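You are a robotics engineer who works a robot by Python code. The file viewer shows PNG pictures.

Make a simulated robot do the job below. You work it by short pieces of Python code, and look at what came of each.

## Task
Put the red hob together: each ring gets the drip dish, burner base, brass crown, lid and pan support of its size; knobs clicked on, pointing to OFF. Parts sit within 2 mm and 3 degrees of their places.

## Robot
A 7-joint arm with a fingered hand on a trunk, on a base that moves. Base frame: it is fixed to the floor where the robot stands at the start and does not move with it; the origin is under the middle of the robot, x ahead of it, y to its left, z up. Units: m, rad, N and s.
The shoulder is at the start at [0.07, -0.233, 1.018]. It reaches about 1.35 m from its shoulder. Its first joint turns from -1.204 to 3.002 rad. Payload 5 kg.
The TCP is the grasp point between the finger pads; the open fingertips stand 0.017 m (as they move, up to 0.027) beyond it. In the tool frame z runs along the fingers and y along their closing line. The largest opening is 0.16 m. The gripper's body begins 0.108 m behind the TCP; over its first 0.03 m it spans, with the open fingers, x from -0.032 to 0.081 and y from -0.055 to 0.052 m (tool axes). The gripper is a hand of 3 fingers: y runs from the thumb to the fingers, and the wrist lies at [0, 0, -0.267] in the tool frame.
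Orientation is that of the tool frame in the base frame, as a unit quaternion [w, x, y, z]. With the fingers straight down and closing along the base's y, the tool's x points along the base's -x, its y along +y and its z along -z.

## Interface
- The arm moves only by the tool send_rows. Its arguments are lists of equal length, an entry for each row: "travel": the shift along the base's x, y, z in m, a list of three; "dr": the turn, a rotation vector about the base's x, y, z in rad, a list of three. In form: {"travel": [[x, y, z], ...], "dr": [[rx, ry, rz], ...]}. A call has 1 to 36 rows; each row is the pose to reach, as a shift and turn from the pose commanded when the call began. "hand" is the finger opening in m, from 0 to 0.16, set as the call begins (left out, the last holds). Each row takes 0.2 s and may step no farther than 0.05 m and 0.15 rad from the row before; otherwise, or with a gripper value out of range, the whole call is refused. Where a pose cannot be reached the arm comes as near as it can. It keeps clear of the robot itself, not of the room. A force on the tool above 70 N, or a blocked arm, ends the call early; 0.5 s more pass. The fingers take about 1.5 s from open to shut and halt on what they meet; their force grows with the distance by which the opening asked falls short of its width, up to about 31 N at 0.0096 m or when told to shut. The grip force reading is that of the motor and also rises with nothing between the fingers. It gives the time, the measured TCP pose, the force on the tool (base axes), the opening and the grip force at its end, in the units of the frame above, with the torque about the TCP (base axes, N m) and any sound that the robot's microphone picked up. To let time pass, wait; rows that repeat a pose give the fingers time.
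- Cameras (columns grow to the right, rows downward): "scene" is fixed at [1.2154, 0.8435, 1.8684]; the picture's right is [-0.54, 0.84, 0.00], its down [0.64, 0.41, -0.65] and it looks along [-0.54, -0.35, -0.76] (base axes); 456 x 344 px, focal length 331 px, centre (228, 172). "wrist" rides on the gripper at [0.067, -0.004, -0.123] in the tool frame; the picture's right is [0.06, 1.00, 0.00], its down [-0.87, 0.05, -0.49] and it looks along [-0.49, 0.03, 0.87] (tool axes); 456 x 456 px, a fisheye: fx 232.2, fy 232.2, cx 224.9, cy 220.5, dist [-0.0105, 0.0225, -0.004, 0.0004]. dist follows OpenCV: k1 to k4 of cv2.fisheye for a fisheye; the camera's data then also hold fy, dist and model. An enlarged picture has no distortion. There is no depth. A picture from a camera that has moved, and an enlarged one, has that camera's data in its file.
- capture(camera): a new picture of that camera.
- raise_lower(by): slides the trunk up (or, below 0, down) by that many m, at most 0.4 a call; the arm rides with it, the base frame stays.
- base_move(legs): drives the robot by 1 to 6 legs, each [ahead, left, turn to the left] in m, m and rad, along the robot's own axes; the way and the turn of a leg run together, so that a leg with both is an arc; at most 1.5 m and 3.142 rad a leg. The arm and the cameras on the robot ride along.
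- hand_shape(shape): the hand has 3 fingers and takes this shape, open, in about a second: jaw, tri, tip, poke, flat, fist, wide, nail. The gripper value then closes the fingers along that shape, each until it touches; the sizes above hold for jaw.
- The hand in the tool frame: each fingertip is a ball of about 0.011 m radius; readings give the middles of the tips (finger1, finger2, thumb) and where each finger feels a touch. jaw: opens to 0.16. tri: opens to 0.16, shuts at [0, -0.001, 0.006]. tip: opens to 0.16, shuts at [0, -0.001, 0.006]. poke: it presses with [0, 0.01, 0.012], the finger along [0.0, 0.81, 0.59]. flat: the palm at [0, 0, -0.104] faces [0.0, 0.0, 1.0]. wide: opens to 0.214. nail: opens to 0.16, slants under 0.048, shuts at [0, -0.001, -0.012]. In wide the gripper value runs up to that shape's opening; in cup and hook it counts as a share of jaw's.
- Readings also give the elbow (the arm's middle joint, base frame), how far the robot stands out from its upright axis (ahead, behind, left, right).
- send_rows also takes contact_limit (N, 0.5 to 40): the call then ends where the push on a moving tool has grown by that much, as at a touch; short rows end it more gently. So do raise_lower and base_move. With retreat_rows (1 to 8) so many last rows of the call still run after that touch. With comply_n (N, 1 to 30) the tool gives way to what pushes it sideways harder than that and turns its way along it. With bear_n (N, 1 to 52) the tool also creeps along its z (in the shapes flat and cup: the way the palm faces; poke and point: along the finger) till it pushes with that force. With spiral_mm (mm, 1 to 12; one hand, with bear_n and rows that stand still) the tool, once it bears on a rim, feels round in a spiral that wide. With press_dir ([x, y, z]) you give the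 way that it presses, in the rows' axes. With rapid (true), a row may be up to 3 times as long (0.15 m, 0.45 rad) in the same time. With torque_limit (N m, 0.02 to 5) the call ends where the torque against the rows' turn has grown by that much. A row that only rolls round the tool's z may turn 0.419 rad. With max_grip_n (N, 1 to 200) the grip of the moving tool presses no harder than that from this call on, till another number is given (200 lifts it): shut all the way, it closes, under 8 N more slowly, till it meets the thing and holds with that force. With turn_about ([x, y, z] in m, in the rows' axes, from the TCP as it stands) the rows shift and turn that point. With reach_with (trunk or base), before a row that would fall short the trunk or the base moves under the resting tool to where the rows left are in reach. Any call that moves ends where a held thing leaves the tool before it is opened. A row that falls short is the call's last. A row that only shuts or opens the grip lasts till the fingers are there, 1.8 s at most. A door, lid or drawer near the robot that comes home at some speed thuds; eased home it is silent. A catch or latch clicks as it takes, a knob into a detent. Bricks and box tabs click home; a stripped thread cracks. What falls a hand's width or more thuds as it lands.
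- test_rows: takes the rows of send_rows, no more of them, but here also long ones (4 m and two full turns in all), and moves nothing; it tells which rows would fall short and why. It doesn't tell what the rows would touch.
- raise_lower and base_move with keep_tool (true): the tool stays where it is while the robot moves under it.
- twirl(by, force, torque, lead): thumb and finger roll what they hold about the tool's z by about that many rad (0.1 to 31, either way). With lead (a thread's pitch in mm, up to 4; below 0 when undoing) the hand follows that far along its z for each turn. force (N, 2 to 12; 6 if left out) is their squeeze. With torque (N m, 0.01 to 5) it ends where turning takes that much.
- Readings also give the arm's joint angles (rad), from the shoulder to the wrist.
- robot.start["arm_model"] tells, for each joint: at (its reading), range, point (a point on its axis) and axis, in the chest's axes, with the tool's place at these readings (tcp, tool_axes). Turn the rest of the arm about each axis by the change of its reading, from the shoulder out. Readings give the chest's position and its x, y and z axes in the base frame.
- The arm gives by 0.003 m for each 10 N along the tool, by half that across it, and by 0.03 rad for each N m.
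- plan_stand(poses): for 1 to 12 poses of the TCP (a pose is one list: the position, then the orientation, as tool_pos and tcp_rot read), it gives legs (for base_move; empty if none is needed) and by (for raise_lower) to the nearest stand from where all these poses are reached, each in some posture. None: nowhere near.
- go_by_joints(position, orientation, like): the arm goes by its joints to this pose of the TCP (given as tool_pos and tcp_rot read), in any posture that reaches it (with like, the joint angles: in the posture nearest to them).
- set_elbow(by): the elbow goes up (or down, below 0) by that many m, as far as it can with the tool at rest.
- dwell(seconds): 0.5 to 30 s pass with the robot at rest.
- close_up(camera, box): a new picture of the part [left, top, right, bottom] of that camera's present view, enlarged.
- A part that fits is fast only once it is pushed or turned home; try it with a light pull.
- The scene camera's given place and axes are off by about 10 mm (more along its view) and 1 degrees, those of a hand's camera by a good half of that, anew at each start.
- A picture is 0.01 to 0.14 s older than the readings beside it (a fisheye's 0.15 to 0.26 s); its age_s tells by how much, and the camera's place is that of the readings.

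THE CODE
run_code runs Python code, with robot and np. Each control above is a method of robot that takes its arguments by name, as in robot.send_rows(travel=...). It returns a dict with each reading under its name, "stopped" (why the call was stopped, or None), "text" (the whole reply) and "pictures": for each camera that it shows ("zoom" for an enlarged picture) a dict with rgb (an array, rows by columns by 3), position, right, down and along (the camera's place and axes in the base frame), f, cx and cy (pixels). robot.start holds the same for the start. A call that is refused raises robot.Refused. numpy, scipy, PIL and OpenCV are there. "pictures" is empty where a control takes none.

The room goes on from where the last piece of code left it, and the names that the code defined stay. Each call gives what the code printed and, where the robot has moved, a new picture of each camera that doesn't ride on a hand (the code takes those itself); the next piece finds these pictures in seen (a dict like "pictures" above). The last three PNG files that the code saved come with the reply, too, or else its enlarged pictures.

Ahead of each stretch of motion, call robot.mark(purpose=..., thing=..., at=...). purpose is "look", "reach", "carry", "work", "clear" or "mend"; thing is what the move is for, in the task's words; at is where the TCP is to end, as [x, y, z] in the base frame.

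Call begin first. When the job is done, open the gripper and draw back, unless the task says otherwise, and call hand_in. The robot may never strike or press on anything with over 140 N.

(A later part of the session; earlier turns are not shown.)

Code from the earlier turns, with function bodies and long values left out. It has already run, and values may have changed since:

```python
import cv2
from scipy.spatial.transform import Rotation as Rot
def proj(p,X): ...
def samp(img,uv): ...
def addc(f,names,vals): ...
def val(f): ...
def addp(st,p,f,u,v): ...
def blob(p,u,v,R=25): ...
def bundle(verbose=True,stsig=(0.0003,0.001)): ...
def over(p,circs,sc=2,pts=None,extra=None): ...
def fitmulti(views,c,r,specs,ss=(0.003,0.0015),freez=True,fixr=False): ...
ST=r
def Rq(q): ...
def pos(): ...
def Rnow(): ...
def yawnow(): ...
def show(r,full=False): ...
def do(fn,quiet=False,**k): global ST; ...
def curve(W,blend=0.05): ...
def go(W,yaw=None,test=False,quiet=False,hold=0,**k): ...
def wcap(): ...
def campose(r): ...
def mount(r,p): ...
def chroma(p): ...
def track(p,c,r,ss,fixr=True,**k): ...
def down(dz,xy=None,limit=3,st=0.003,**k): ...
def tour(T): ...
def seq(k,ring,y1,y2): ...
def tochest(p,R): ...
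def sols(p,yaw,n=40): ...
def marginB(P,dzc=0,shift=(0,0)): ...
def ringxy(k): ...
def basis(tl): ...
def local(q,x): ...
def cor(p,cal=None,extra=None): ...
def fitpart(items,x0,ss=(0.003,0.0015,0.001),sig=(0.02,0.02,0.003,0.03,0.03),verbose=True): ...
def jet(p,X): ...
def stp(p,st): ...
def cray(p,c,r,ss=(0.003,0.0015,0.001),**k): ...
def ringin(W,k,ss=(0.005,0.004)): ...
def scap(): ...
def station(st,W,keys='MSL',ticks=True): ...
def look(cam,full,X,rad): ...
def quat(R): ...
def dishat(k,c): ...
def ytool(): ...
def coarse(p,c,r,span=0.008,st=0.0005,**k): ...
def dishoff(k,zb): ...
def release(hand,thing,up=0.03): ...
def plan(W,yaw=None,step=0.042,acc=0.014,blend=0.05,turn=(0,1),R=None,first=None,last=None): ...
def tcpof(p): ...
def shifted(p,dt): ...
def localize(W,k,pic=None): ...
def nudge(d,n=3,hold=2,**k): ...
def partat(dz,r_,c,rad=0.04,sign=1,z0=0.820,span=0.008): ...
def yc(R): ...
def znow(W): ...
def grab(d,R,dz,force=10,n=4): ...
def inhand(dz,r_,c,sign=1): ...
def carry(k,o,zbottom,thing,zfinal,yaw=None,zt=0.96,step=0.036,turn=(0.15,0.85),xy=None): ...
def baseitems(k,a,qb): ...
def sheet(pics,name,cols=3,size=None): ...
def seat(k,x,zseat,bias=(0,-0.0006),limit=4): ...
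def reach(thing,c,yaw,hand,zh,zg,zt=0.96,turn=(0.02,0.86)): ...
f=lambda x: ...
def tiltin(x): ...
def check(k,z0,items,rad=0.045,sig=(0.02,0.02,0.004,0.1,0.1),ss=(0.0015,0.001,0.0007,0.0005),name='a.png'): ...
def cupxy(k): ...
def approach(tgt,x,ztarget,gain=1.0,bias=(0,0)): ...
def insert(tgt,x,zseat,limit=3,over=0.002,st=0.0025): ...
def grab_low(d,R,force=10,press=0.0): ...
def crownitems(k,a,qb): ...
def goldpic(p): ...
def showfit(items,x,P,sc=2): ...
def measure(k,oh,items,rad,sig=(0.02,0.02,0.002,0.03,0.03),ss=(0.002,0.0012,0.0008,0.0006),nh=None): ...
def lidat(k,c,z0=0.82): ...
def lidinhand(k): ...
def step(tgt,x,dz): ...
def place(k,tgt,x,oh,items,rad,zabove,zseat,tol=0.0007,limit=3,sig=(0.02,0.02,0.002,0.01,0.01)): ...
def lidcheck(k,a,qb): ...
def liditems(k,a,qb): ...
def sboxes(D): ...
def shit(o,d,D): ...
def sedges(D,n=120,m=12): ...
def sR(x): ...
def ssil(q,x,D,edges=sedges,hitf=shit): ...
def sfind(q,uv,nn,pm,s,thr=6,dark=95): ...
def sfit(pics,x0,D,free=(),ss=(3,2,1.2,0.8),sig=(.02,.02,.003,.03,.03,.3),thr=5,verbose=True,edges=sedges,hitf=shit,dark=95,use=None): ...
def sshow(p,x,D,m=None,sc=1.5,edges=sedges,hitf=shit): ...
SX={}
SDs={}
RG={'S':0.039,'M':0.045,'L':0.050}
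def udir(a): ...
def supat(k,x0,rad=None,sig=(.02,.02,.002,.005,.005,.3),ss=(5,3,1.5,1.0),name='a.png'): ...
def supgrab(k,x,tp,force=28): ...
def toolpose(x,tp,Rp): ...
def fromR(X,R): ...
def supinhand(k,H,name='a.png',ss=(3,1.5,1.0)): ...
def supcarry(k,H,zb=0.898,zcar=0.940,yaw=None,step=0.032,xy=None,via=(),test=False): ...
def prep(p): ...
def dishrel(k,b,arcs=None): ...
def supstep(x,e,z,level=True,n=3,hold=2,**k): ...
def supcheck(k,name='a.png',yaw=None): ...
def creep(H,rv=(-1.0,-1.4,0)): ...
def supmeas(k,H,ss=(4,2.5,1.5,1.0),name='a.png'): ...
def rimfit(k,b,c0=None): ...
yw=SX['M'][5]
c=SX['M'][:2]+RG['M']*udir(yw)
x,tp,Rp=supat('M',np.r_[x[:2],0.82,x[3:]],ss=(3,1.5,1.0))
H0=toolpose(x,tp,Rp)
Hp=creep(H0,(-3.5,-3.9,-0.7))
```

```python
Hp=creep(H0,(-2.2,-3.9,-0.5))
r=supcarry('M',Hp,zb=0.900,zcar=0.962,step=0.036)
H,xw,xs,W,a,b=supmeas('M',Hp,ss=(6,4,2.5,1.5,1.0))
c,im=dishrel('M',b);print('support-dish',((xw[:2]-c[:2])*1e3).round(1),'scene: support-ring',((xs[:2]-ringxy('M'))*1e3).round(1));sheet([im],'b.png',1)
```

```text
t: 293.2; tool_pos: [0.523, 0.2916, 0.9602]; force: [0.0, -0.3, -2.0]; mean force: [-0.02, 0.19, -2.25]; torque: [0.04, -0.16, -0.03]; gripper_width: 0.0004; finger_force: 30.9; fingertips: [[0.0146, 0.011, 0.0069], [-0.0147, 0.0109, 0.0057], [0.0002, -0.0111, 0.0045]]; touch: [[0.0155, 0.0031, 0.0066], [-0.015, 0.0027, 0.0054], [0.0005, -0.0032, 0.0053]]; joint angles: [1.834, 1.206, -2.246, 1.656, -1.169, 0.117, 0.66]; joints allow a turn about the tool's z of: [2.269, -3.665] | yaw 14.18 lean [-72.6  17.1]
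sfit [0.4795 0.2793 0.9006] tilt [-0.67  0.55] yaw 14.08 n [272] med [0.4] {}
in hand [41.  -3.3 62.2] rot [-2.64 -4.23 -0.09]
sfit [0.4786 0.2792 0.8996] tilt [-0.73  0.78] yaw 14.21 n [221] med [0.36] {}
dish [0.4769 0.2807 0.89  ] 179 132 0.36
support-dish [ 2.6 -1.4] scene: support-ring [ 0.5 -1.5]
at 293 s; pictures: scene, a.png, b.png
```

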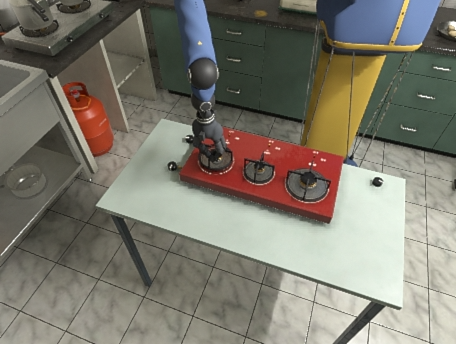

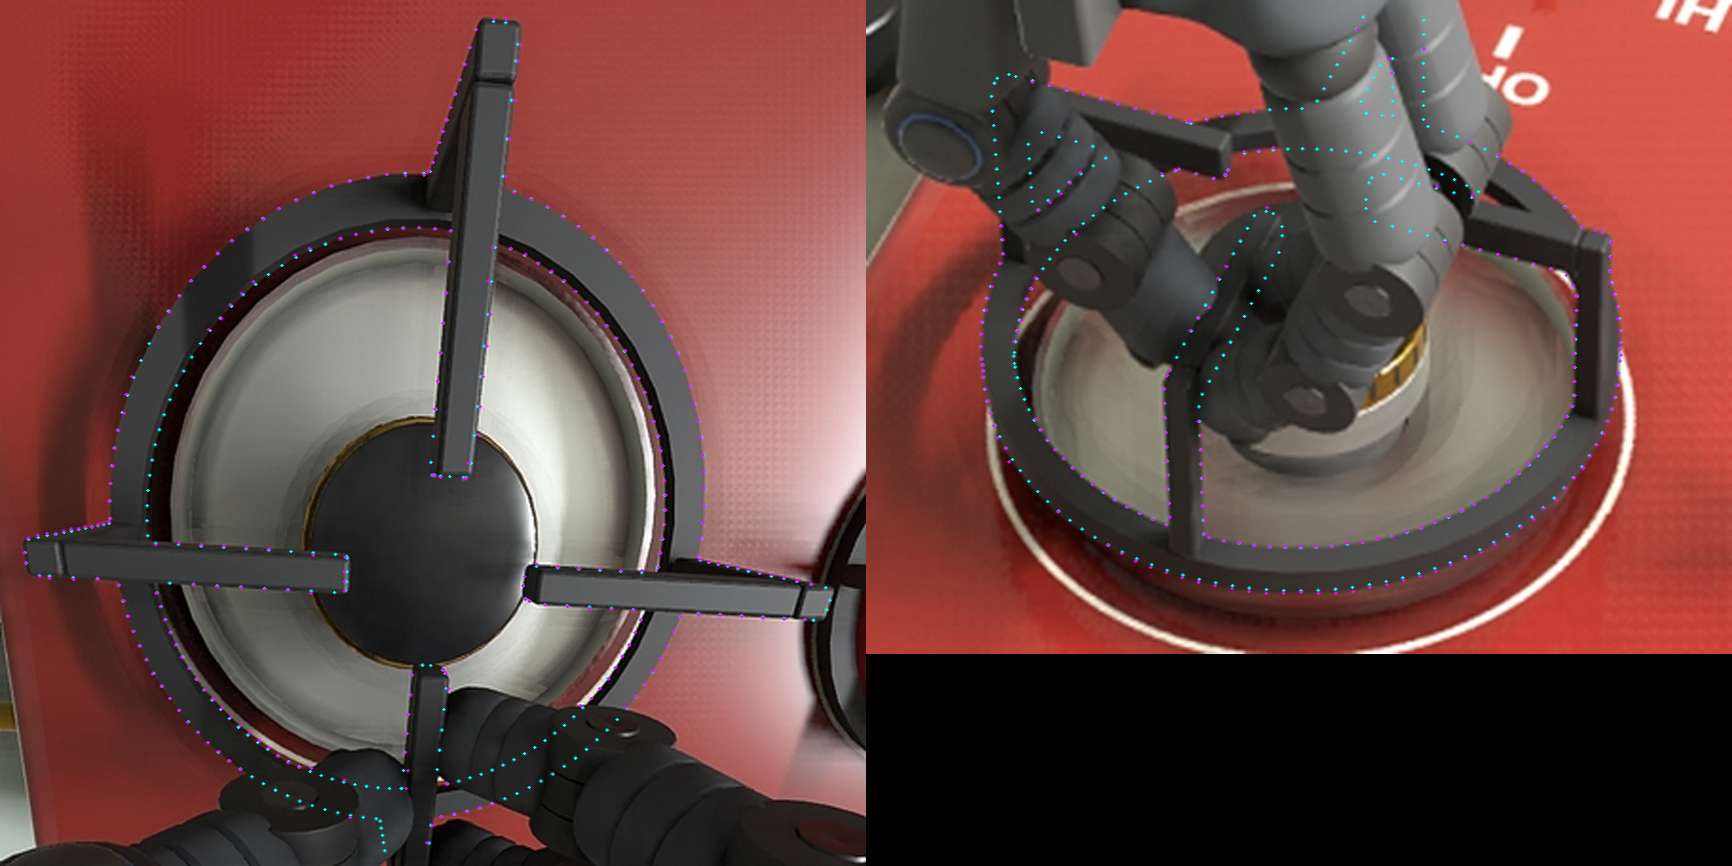

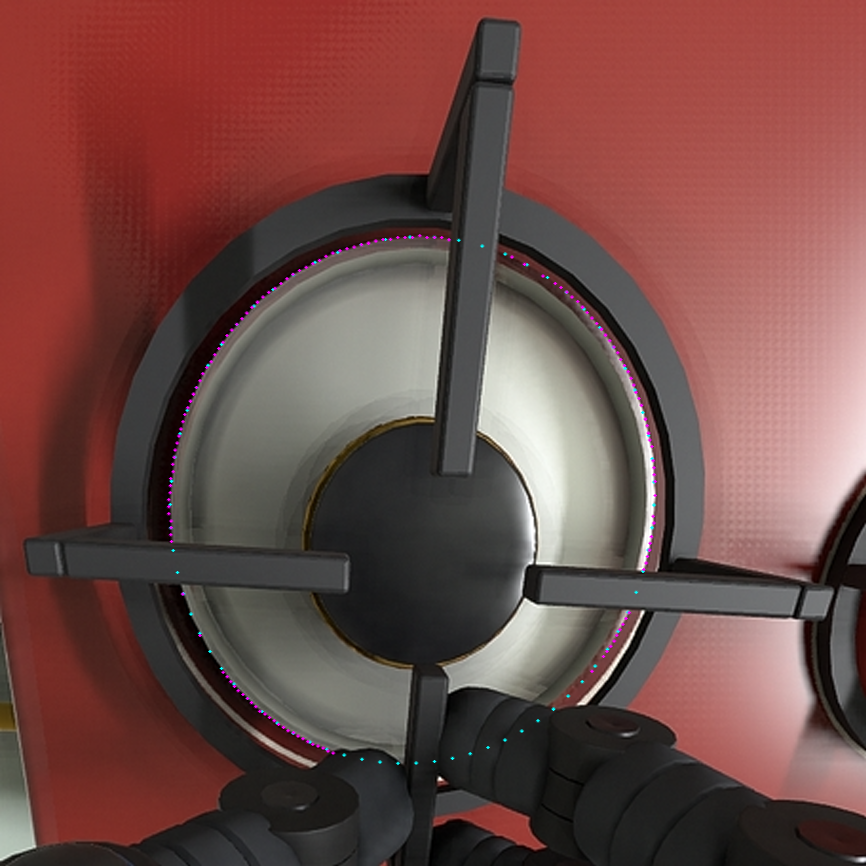

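```python
supstep(xw,[-0.0017,0.0008],0.8938)
H,xw,xs,W,a,b=supmeas('M',H,ss=(2.5,1.5,1.0))
c,im=dishrel('M',b);print('support-dish',((xw[:2]-c[:2])*1e3).round(1),'scene: support-ring',((xs[:2]-ringxy('M'))*1e3).round(1));sheet([im],'b.png',1)
```

```text
move [-1.   0.2 -7.2] turn [0.55 0.67 0.  ]
sfit [0.4802 0.2798 0.8923] tilt [-0.15 -0.11] yaw 14.21 n [242] med [0.44] {}
in hand [40.9 -3.3 62.3] rot [-2.57 -4.26  0.07]
sfit [0.478  0.2801 0.8922] tilt [-0.23  0.27] yaw 14.25 n [202] med [0.33] {}
dish [0.4787 0.2799 0.89  ] 157 82 0.52
support-dish [ 1.5 -0.2] scene: support-ring [-0.1 -0.7]
at 294 s; pictures: scene, a.png, b.png
```

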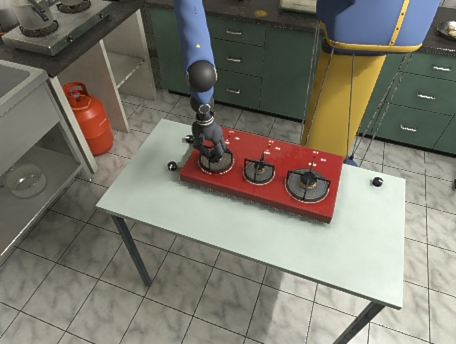

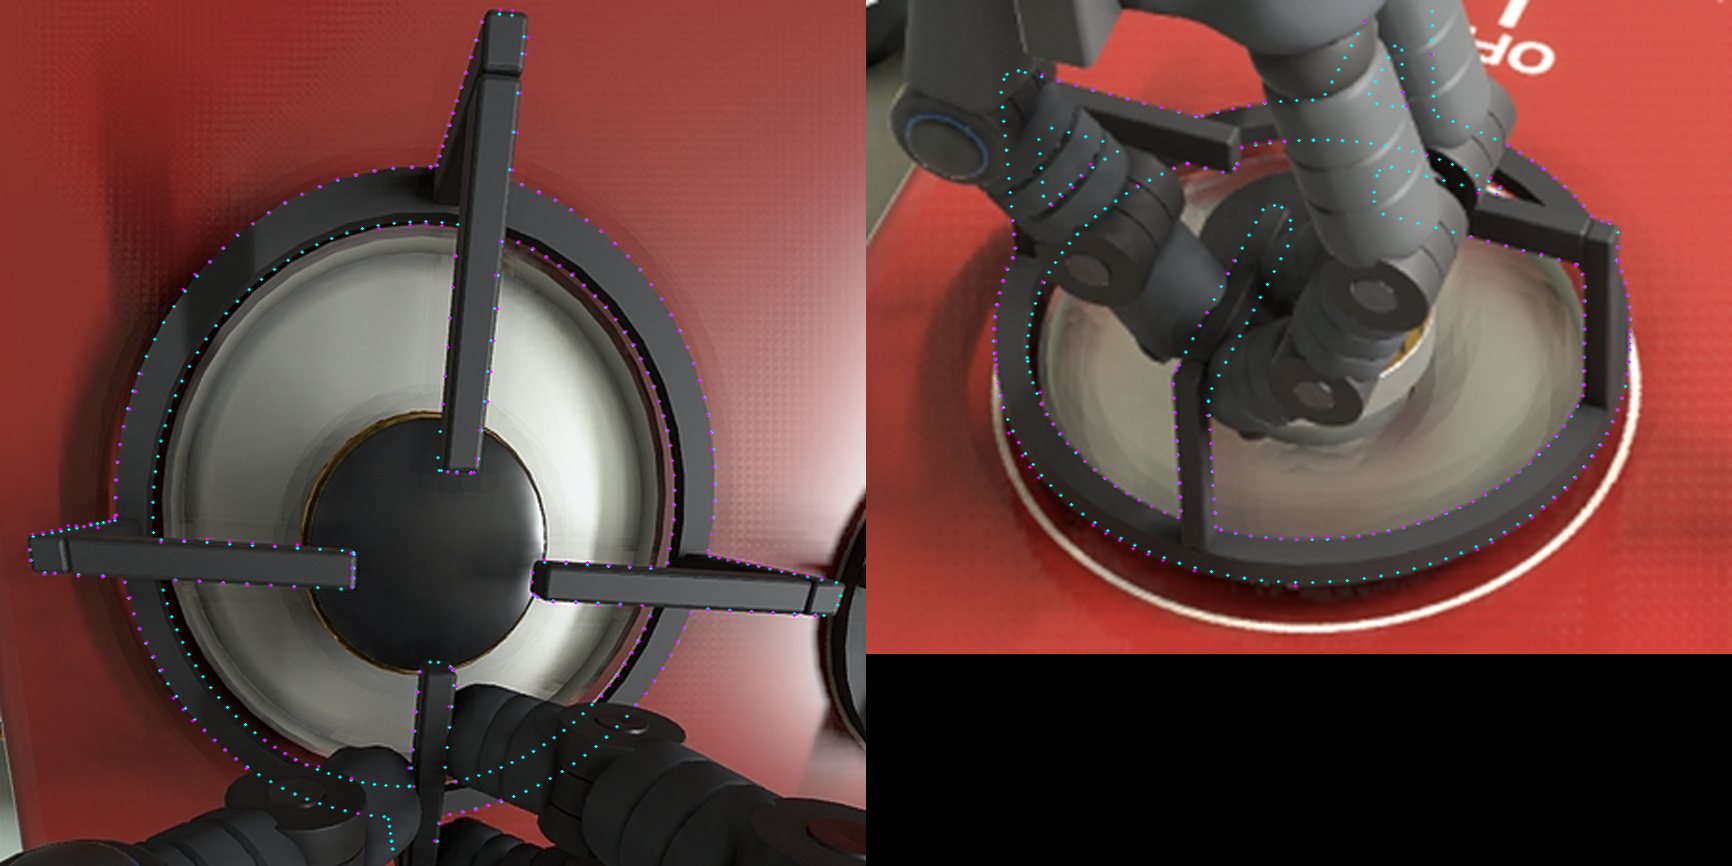

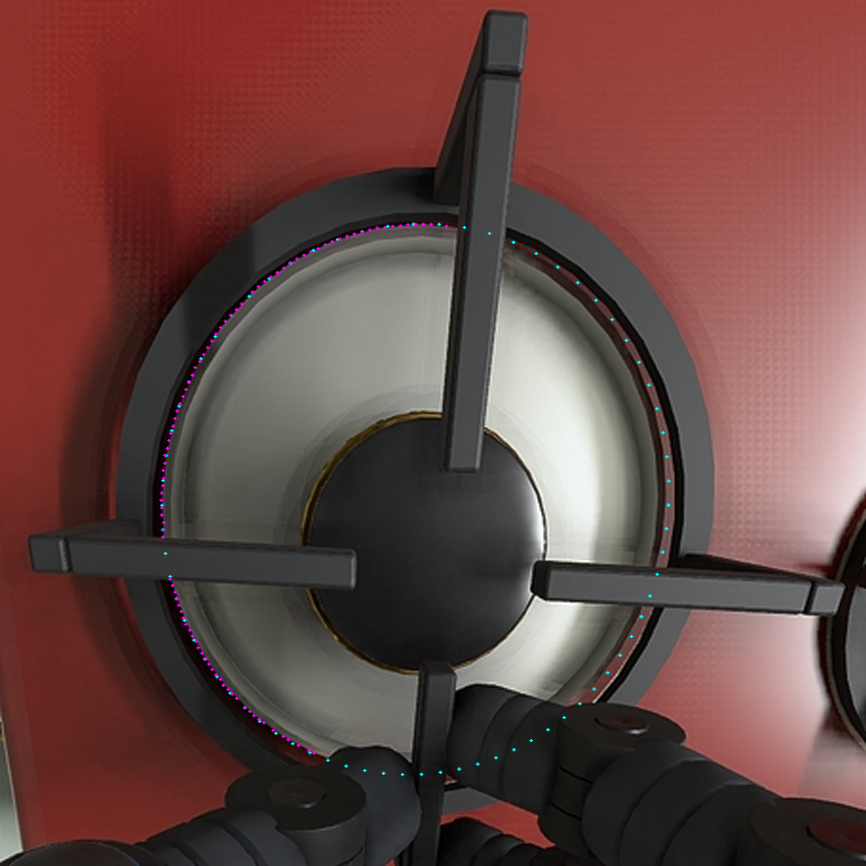

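```python
z0=pos()[2]
T=[[-0.0009,0.0002,-0.0003],[-0.001,0.0002,-0.0012],[-0.001,0.0002,-0.003],[-0.001,0.0002,-0.0055],[-0.001,0.0002,-0.008],[-0.001,0.0002,-0.0095],[-0.001,0.0002,-0.0095]]
r=do('send_rows',travel=T,dr=[[0,0,0]]*len(T),contact_limit=2.0)
print('sank',z0-pos()[2])
H,xw,xs,W,a,b=supmeas('M',H,ss=(2.5,1.5,1.0))
print('scene: support-ring',((xs[:2]-ringxy('M'))*1e3).round(1))
c,im=rimfit('M',b);print('support-dish',((xw[:3]-c)*1e3).round(1))
```

```text
t: 295.9; tool_pos: [0.5208, 0.291, 0.9421]; force: [-0.3, -0.6, -1.5]; torque: [0.05, -0.16, 0.01]; gripper_width: 0.0004; finger_force: 31.1; fingertips: [[0.0146, 0.011, 0.0069], [-0.0147, 0.0109, 0.0057], [0.0002, -0.0111, 0.0045]]; touch: [[0.0152, 0.0035, 0.006], [-0.015, 0.0032, 0.0051], [0.0003, -0.0035, 0.0044]]; joint angles: [1.752, 1.216, -2.164, 1.639, -1.176, 0.108, 0.641]; joints allow a turn about the tool's z of: [2.443, -3.665] | yaw 14.05 lean [-83.8  25.9]
sank 0.009199999999999986
sfit [0.4762 0.2797 0.8824] tilt [-0.35  0.06] yaw 14.12 n [235] med [0.57] {}
in hand [40.9 -3.6 62.2] rot [-2.83 -4.46  0.06]
sfit [0.4761 0.2798 0.8824] tilt [-0.36  0.2 ] yaw 14.2 n [178] med [0.54] {}
scene: support-ring [-2.  -0.9]
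dish [0.476  0.2801 0.8879] 179 173 0.12
support-dish [ 0.2 -0.4 -5.5]
at 296 s; pictures: scene, a.png
```

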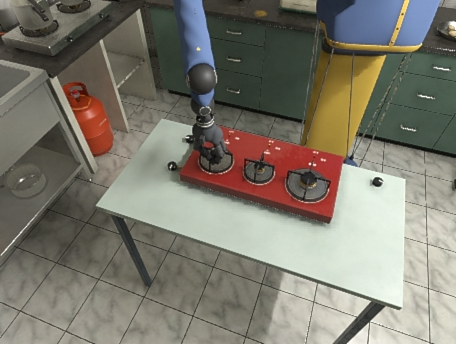

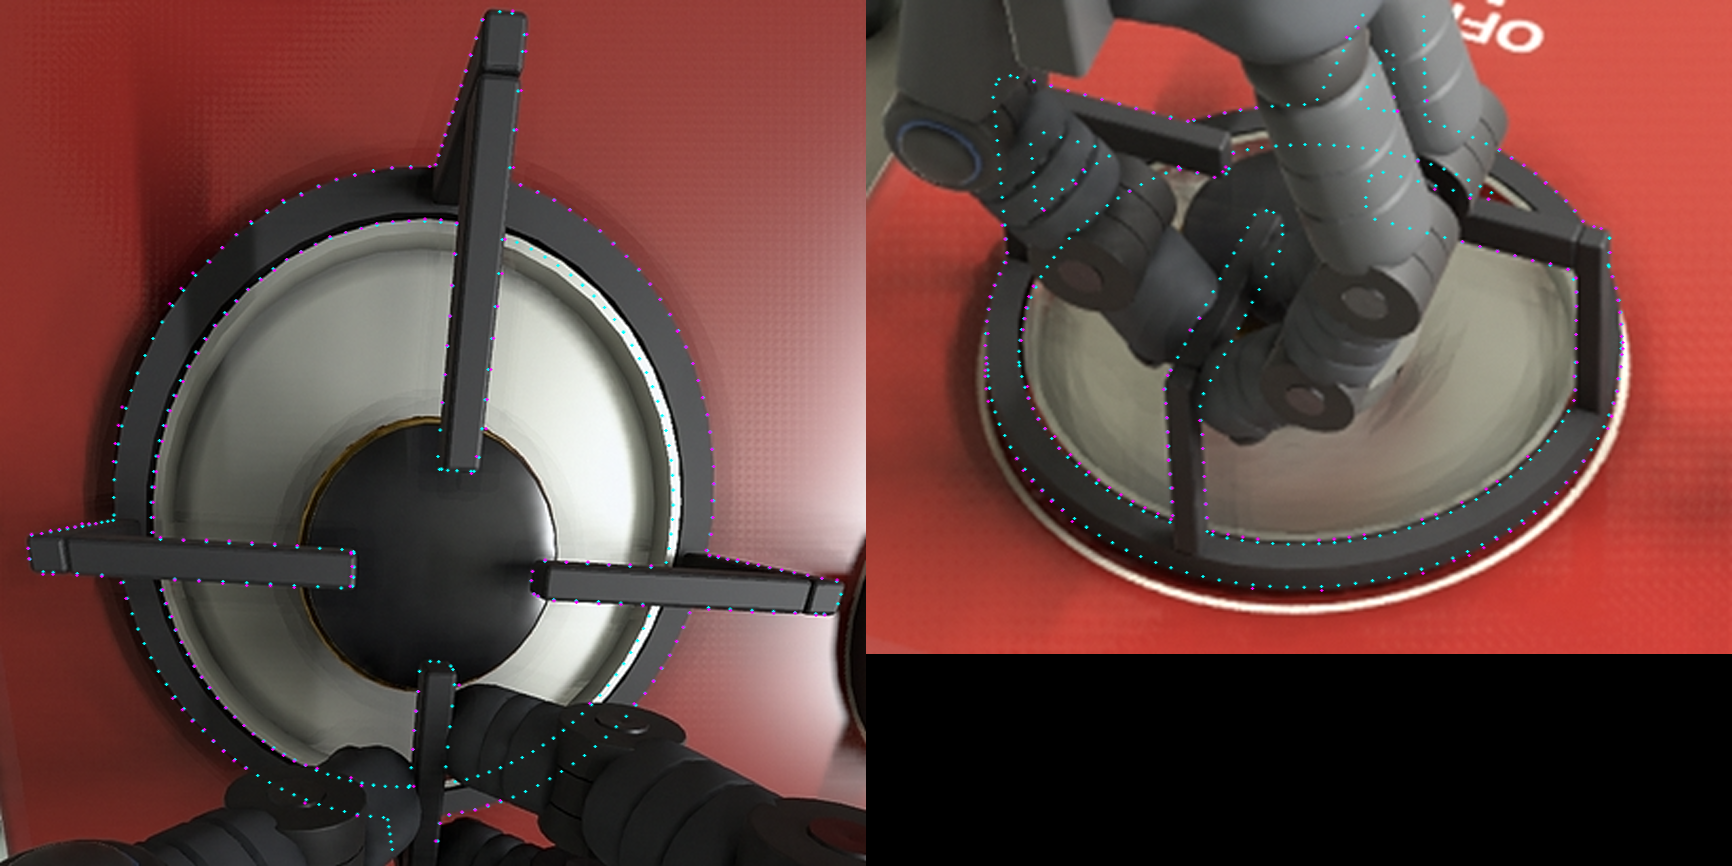

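```python
z0=pos()[2]
T=[[0,0.0001,-0.0025],[0,0.0002,-0.0045],[0,0.0002,-0.0062]]
r=do('send_rows',travel=T,dr=[[0,0,0]]*len(T),contact_limit=2.5)
print('sank',z0-pos()[2])
H,xw,xs,W,a,b=supmeas('M',H,ss=(2.5,1.5,1.0))
c,im=rimfit('M',b);print('support-dish',((xw[:3]-c)*1e3).round(1))
x2,_,Ms=sfit([prep(a)],np.r_[xs[:2],0.8799,xw[3:]],SDs['M'],ss=(2.5,1.5,1.0),sig=(.005,.005,.00003,.003,.003,.01),dark=125,use=lambda qi,K:(K!=2)&(K!=3));print(((x2[:2]-ringxy('M'))*1e3).round(1))
```

```text
t: 297.1; tool_pos: [0.5215, 0.2915, 0.9403]; force: [0.8, -0.1, -1.8]; torque: [0.08, -0.1, -0.02]; gripper_width: 0.0002; finger_force: 31.0; fingertips: [[0.0146, 0.011, 0.0069], [-0.0147, 0.0109, 0.0057], [-0.0002, -0.0111, 0.0053]]; touch: [[0.0159, 0.0035, 0.0061], [-0.0142, 0.0033, 0.0062], [0.0003, -0.003, 0.0048]]; joint angles: [1.745, 1.215, -2.161, 1.635, -1.173, 0.106, 0.639]; joints allow a turn about the tool's z of: [2.443, -3.665]; stopped in row 3: the force on the tool changed by as much as was asked; the commanded pose now lies on the row's line, as far along as the tool got | yaw 14.05 lean [-83.8  25.9]
sank 0.0018000000000000238
sfit [0.4776 0.2789 0.8819] tilt [0.06 0.19] yaw 14.72 n [201] med [0.52] {}
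in hand [41.3 -4.1 61.1] rot [-2.89 -3.98  0.54]
sfit [0.4776 0.2802 0.8819] tilt [0.25 0.18] yaw 14.82 n [172] med [0.46] {}
dish [0.478  0.2806 0.8901] 173 170 0.17
support-dish [-0.4 -1.6 -8.3]
sfit [0.4761 0.2791 0.8799] tilt [0.43 0.35] yaw 14.72 n [147] med [0.36] {}
[-2.  -1.7]
at 297 s; pictures: scene, a.png
```

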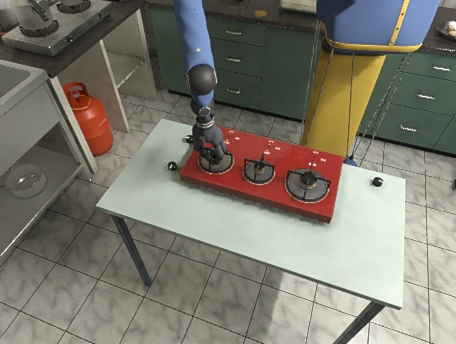

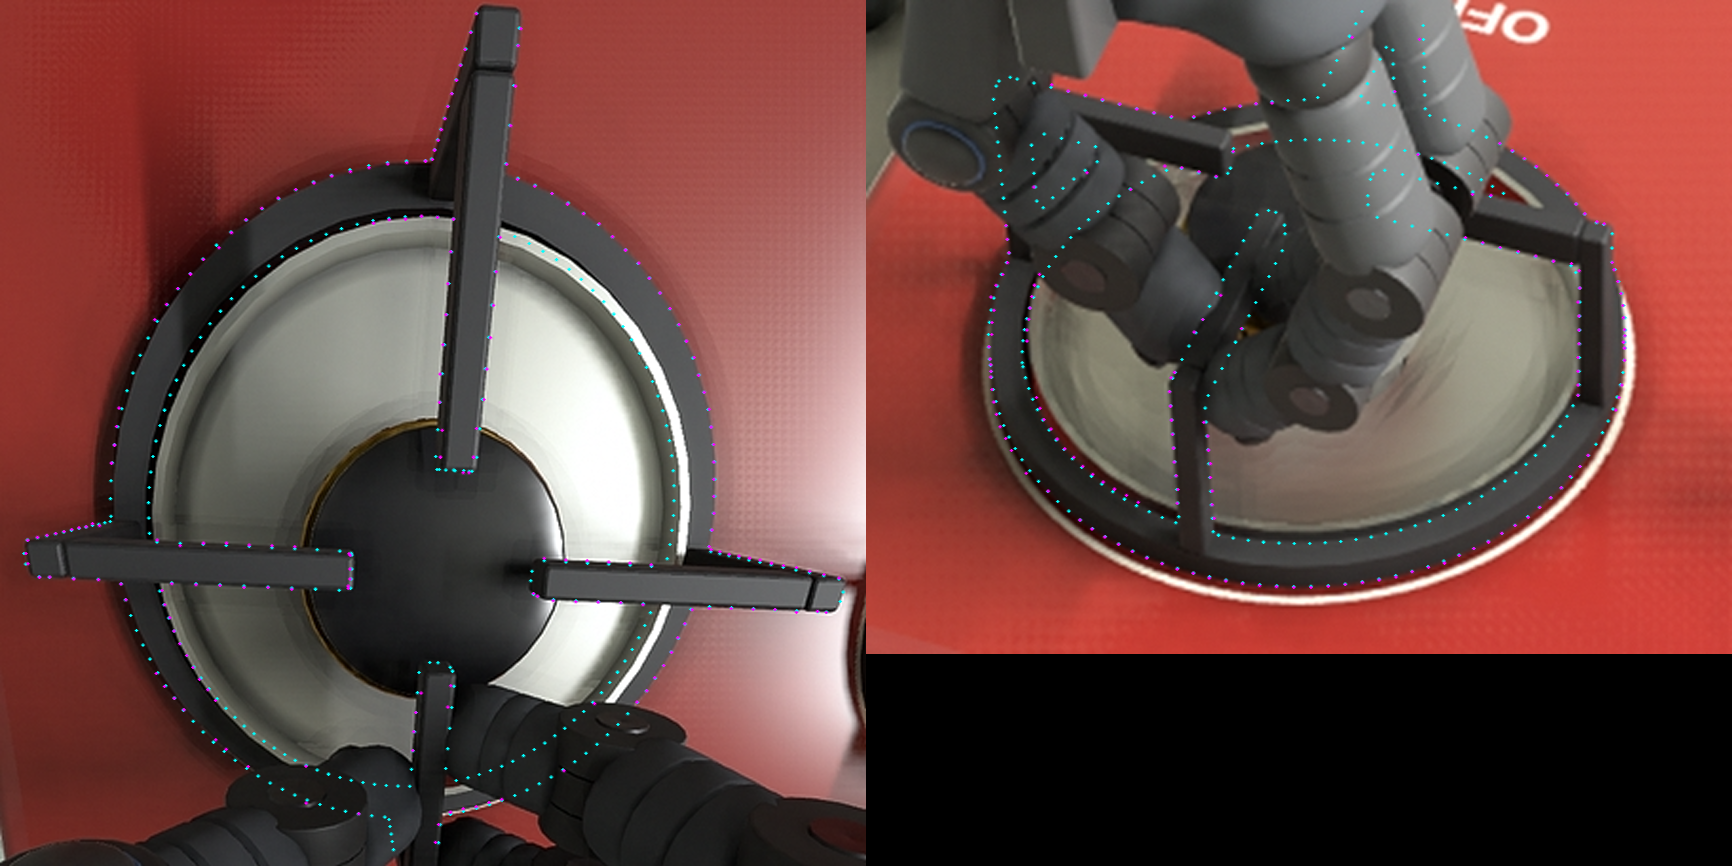

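```python
T=[[0.0008,0.0008,0],[0.0009,0.0009,-0.0003],[0.0009,0.0009,-0.001],[0.0009,0.0009,-0.001],[0.0009,0.0009,-0.001]]
r=do('send_rows',travel=T,dr=[[0,0,0]]*len(T))
H,xw,xs,W,a,b=supmeas('M',H,ss=(2.5,1.5,1.0))
c,im=rimfit('M',b);print('support-dish',((xw[:3]-c)*1e3).round(1))
x2,_,Ms=sfit([prep(a)],np.r_[xs[:2],0.8799,xw[3:]],SDs['M'],ss=(2.5,1.5,1.0),sig=(.005,.005,.00003,.003,.003,.01),dark=125,use=lambda qi,K:(K!=2)&(K!=3));print(((x2[:2]-ringxy('M'))*1e3).round(1))
```

```text
t: 298.2; tool_pos: [0.5228, 0.2936, 0.9401]; force: [-1.0, 1.3, -1.5]; mean force: [0.24, 0.18, -2.13]; torque: [0.01, -0.12, 0.01]; gripper_width: 0.0002; finger_force: 30.8; fingertips: [[0.0146, 0.011, 0.0069], [-0.0147, 0.0109, 0.0057], [-0.0002, -0.0111, 0.0053]]; touch: [[0.015, 0.0026, 0.0061], [-0.0148, 0.0027, 0.0055], [0.0007, -0.0026, 0.0051]]; joint angles: [1.744, 1.211, -2.161, 1.632, -1.171, 0.108, 0.639]; joints allow a turn about the tool's z of: [2.443, -3.665] | yaw 14.05 lean [-83.8  25.9]
sfit [0.4786 0.2805 0.8802] tilt [ 0.19 -0.21] yaw 14.79 n [192] med [0.37] {}
in hand [41.4 -3.8 62. ] rot [-2.53 -3.96  0.65]
sfit [0.4806 0.283  0.8834] tilt [0.12 0.23] yaw 15.11 n [195] med [0.33] {}
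dish [0.4778 0.28   0.89  ] 177 169 0.14
support-dish [ 0.7  0.6 -9.8]
sfit [0.4781 0.2814 0.8799] tilt [0.44 0.02] yaw 15.09 n [159] med [0.39] {}
[-0.   0.6]
at 298 s; pictures: scene, a.png
```

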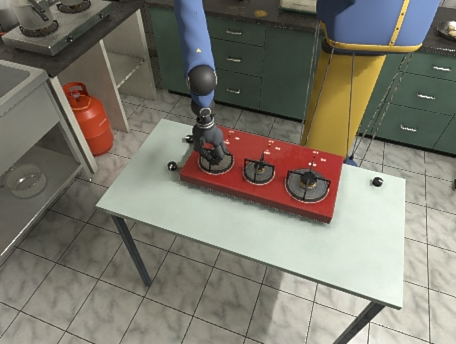

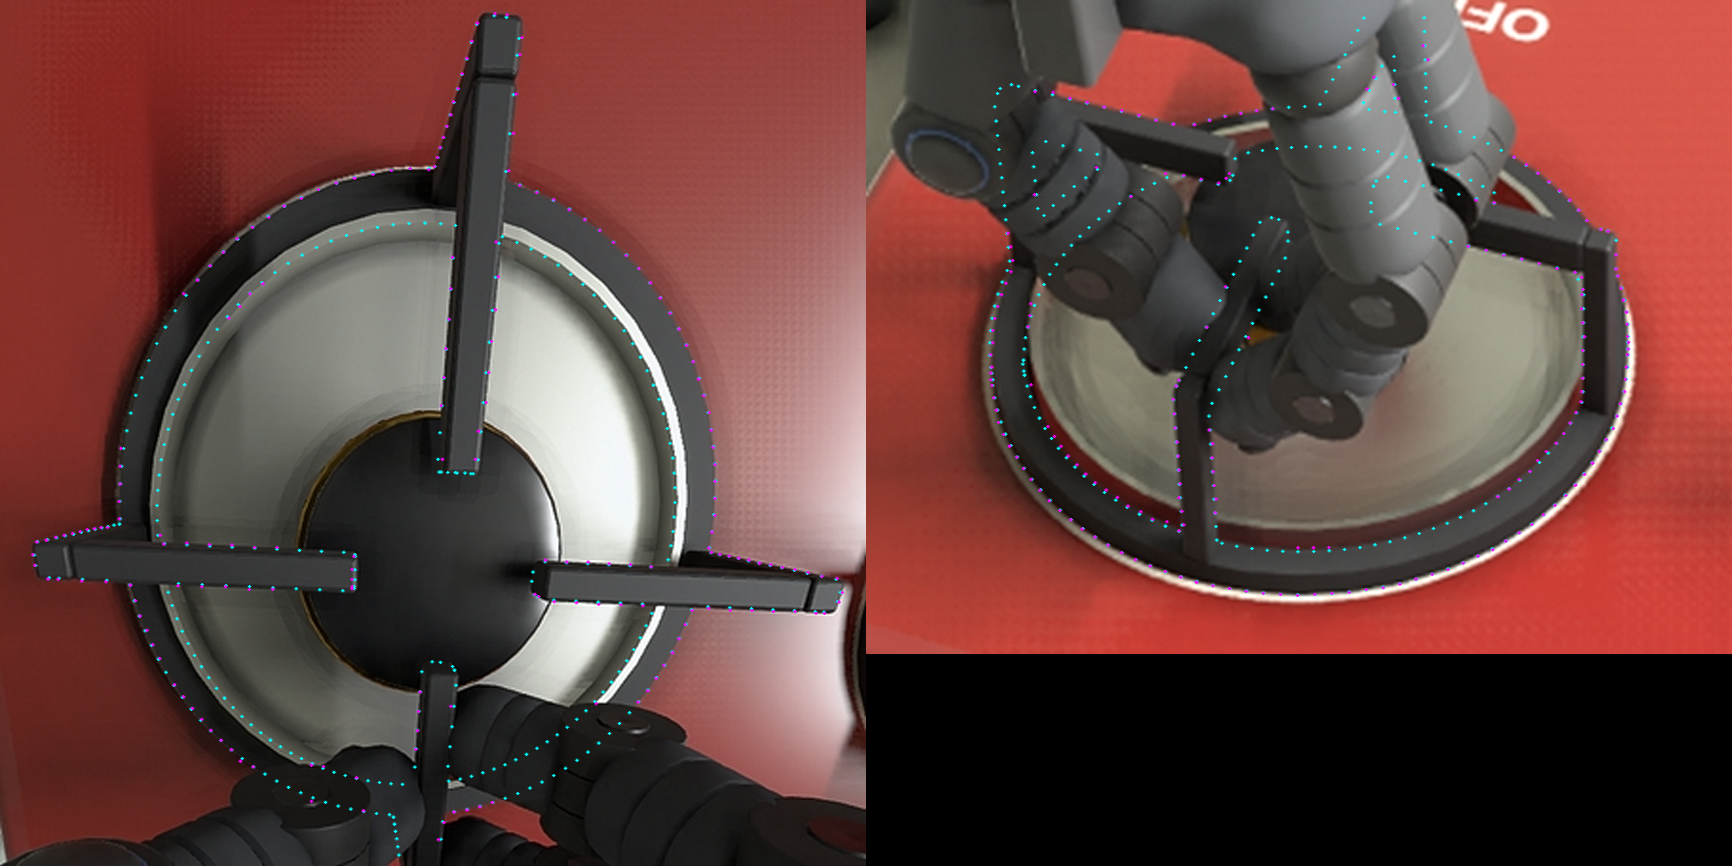

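```python
release(0.03,'medium pan support',up=0.036);show(ST)
xs,xw,a,b=supcheck('M')
c,im=rimfit('M',b);print('support-dish',((xw[:3]-c)*1e3).round(1))
S=scap()
KZ=[look('scene',S,[*c_,0.83],0.035) for c_ in((0.400,0.076),(0.570,0.118),(0.174,0.860))]
TZ=[look('scene',S,[*c_,0.885],0.04) for c_ in((0.335,0.245),(0.292,0.420),(0.246,0.604))]
sheet([cv2.resize(p['rgb'],None,fx=1.3,fy=1.3,interpolation=cv2.INTER_CUBIC) for p in KZ+TZ],'b.png',3)
```

```text
t: 300.6; tool_pos: [0.5202, 0.2918, 0.9745]; force: [-0.4, -0.6, 0.5]; torque: [0.01, 0.0, 0.01]; gripper_width: 0.0318; finger_force: 0.1; fingertips: [[0.0143, 0.025, 0.0067], [-0.0145, 0.0259, 0.0055], [0.0002, -0.0266, 0.0039]]; joint angles: [1.785, 1.23, -2.133, 1.656, -1.239, 0.115, 0.641]; joints allow a turn about the tool's z of: [2.269, -3.665] | yaw 14.05 lean [-85.8  25.6]
sfit [0.4782 0.2816 0.8797] tilt [ 0.33 -0.02] yaw 14.87 n [167] med [0.37] {}
sfit [0.4785 0.2813 0.879 ] tilt [ 0.16 -0.15] yaw 14.75 n [218] med [0.35] {}
scene: off ring [0.1 0.9]
dish [0.4775 0.2808 0.889 ] 217 212 0.13
support-dish [ 1.   0.6 -9.9]
at 301 s; pictures: scene, a.png, b.png
```

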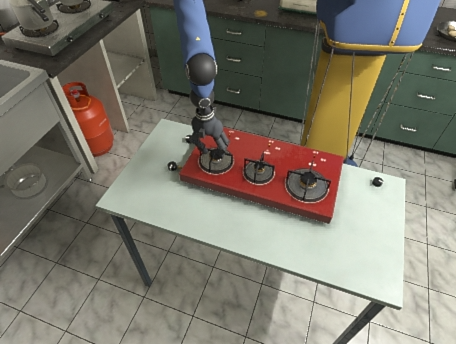

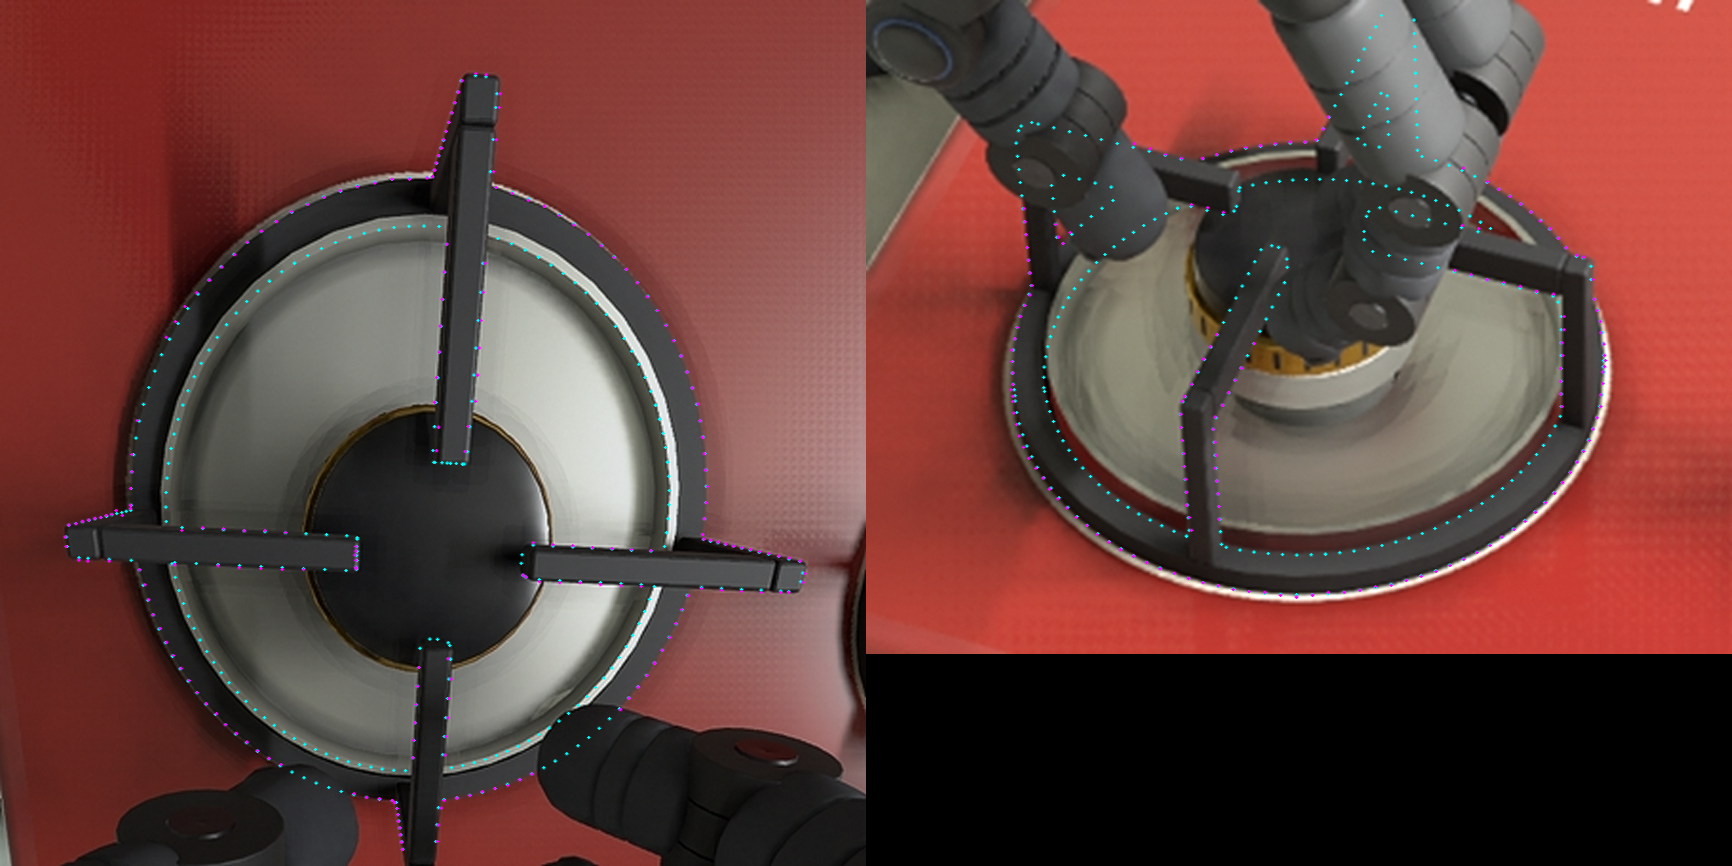

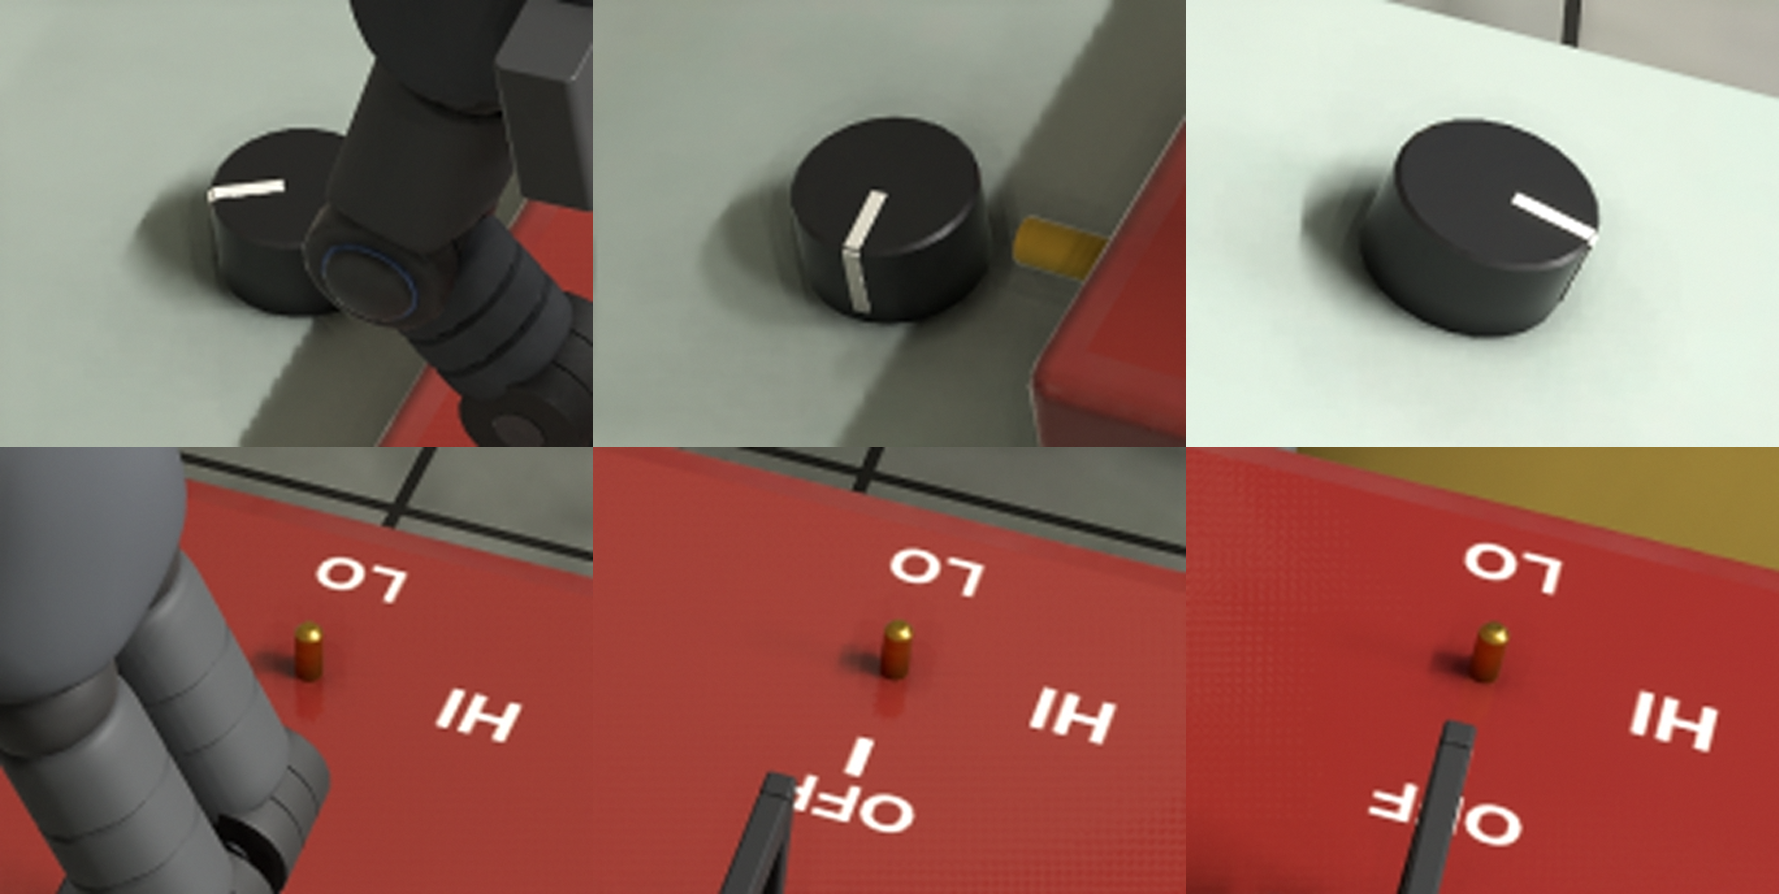

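```python
def cedges(D,n=160):
    a=np.linspace(0,2*np.pi,n,endpoint=False);P=[];T=[];K=[]
    for j,(r,z) in enumerate(prof(D)):
        P.append(np.c_[r*np.cos(a),r*np.sin(a),np.full(n,z)]);T.append(np.c_[-np.sin(a),np.cos(a),np.zeros(n)]);K+=[j]*n
    return np.concatenate(P),np.concatenate(T),np.array(K)
def prof(D):return [(D['Rb'],0),(D['Rt'],D['H'])]
def chit(o,d,D):
    hit=np.zeros(len(d),bool)
    for f in np.linspace(0,1,30):
        z=f*D['H'];t=(z-o[2])/d[:,2];hit|=np.hypot(o[0]+t*d[:,0],o[1]+t*d[:,1])<D['Rb']+f*(D['Rt']-D['Rb'])
    return hit
def pointer(p,x,D):
    q=dict(cor(p),fixed=True);R=sR(np.r_[x[:5],0]);g=np.arange(-0.021,0.021,0.0001);U,V=np.meshgrid(g,g)
    X=np.stack([U,V,np.full_like(U,D['H']+0.0003)],-1)@R.T+x[:3];I=samp(p['rgb'].astype(float).min(2),proj(q,X));rr=np.hypot(U,V)
    m=(rr<D['Rt']-0.003)&(rr>0.0045);hi=np.percentile(I[m],99);lo=np.median(I[m]);w=np.clip((I-lo)/(hi-lo)-0.35,0,0.4)*m
    from scipy.ndimage import label
    L,n=label(w>0);k=np.argmax([ (w*(L==i+1)).sum() for i in range(n)])+1;w=w*(L==k)
    c=np.array([(w*U).sum(),(w*V).sum()])/w.sum();a1=np.arctan2(c[1],c[0]);a2=a1
    for _ in range(3):
        s=U*np.cos(a2)+V*np.sin(a2);t=-U*np.sin(a2)+V*np.cos(a2);ww=w*(s>0.0055)*(s<D['Rt']-0.0042)
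        k1,k0=np.polyfit(s[ww>0],t[ww>0],1,w=np.sqrt(ww[ww>0]));a2+=np.arctan(k1)
    print('pointer: from centre %.2f, own axis %.2f, line off centre %.2f mm'%(np.degrees(a1),np.degrees(a2),k0*1e3))
    return a1,a2,np.clip(I,0,255).astype(np.uint8)[::-1]
KD=dict(Rb=0.0197,Rt=0.019,H=0.021);KX={};ims=[]
for nm,z,c_ in(('2',KZ[1],(0.570,0.118)),('3',KZ[2],(0.174,0.860))):
    x,D,M=sfit([z],[*c_,0.82,0,0,0],KD,ss=(4,2),sig=(.02,.02,1e-5,1e-4,1e-4,1e-4),edges=cedges,hitf=chit,dark=110,thr=3)
    x,D,M=sfit([z],x,D,free=('Rb','Rt','H'),ss=(1.5,1,0.8),sig=(.02,.02,1e-5,1e-4,1e-4,1e-4),edges=cedges,hitf=chit,dark=110,thr=3)
    a1,a2,I=pointer(z,x,D);KX[nm]=np.r_[x[:5],a2];ims+=[sshow(z,x,D,M[0],1.3,cedges,chit),np.repeat(I[...,None],3,2)]
sheet(ims,'a.png',2)
TZ=[look('scene',S,[*c_,0.886],0.012) for c_ in((0.330,0.244),(0.287,0.419),(0.241,0.603))]
print([z['f'] for z in TZ])
sheet([cv2.resize(p['rgb'],None,fx=1.3,fy=1.3,interpolation=cv2.INTER_CUBIC) for p in TZ],'b.png',3)
```

```text
sfit [0.5704 0.1186 0.82  ] tilt [-0.  0.] yaw -0.0 n [159] med [0.74] {}
sfit [0.5698 0.118  0.82  ] tilt [-0.  0.] yaw -0.0 n [150] med [0.25] {'Rb': 19.04, 'Rt': 18.87, 'H': 20.23}
pointer: from centre 16.52, own axis 19.00, line off centre -0.43 mm
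sfit [0.177  0.8602 0.82  ] tilt [-0.  0.] yaw 0.0 n [161] med [3.67] {}
sfit [0.1764 0.8602 0.82  ] tilt [-0.  0.] yaw 0.0 n [151] med [0.21] {'Rb': 18.88, 'Rt': 18.76, 'H': 20.6}
pointer: from centre 92.36, own axis 85.89, line off centre 1.11 mm
[5292.4, 5292.4, 5292.4]
at 301 s; pictures: a.png, b.png
```

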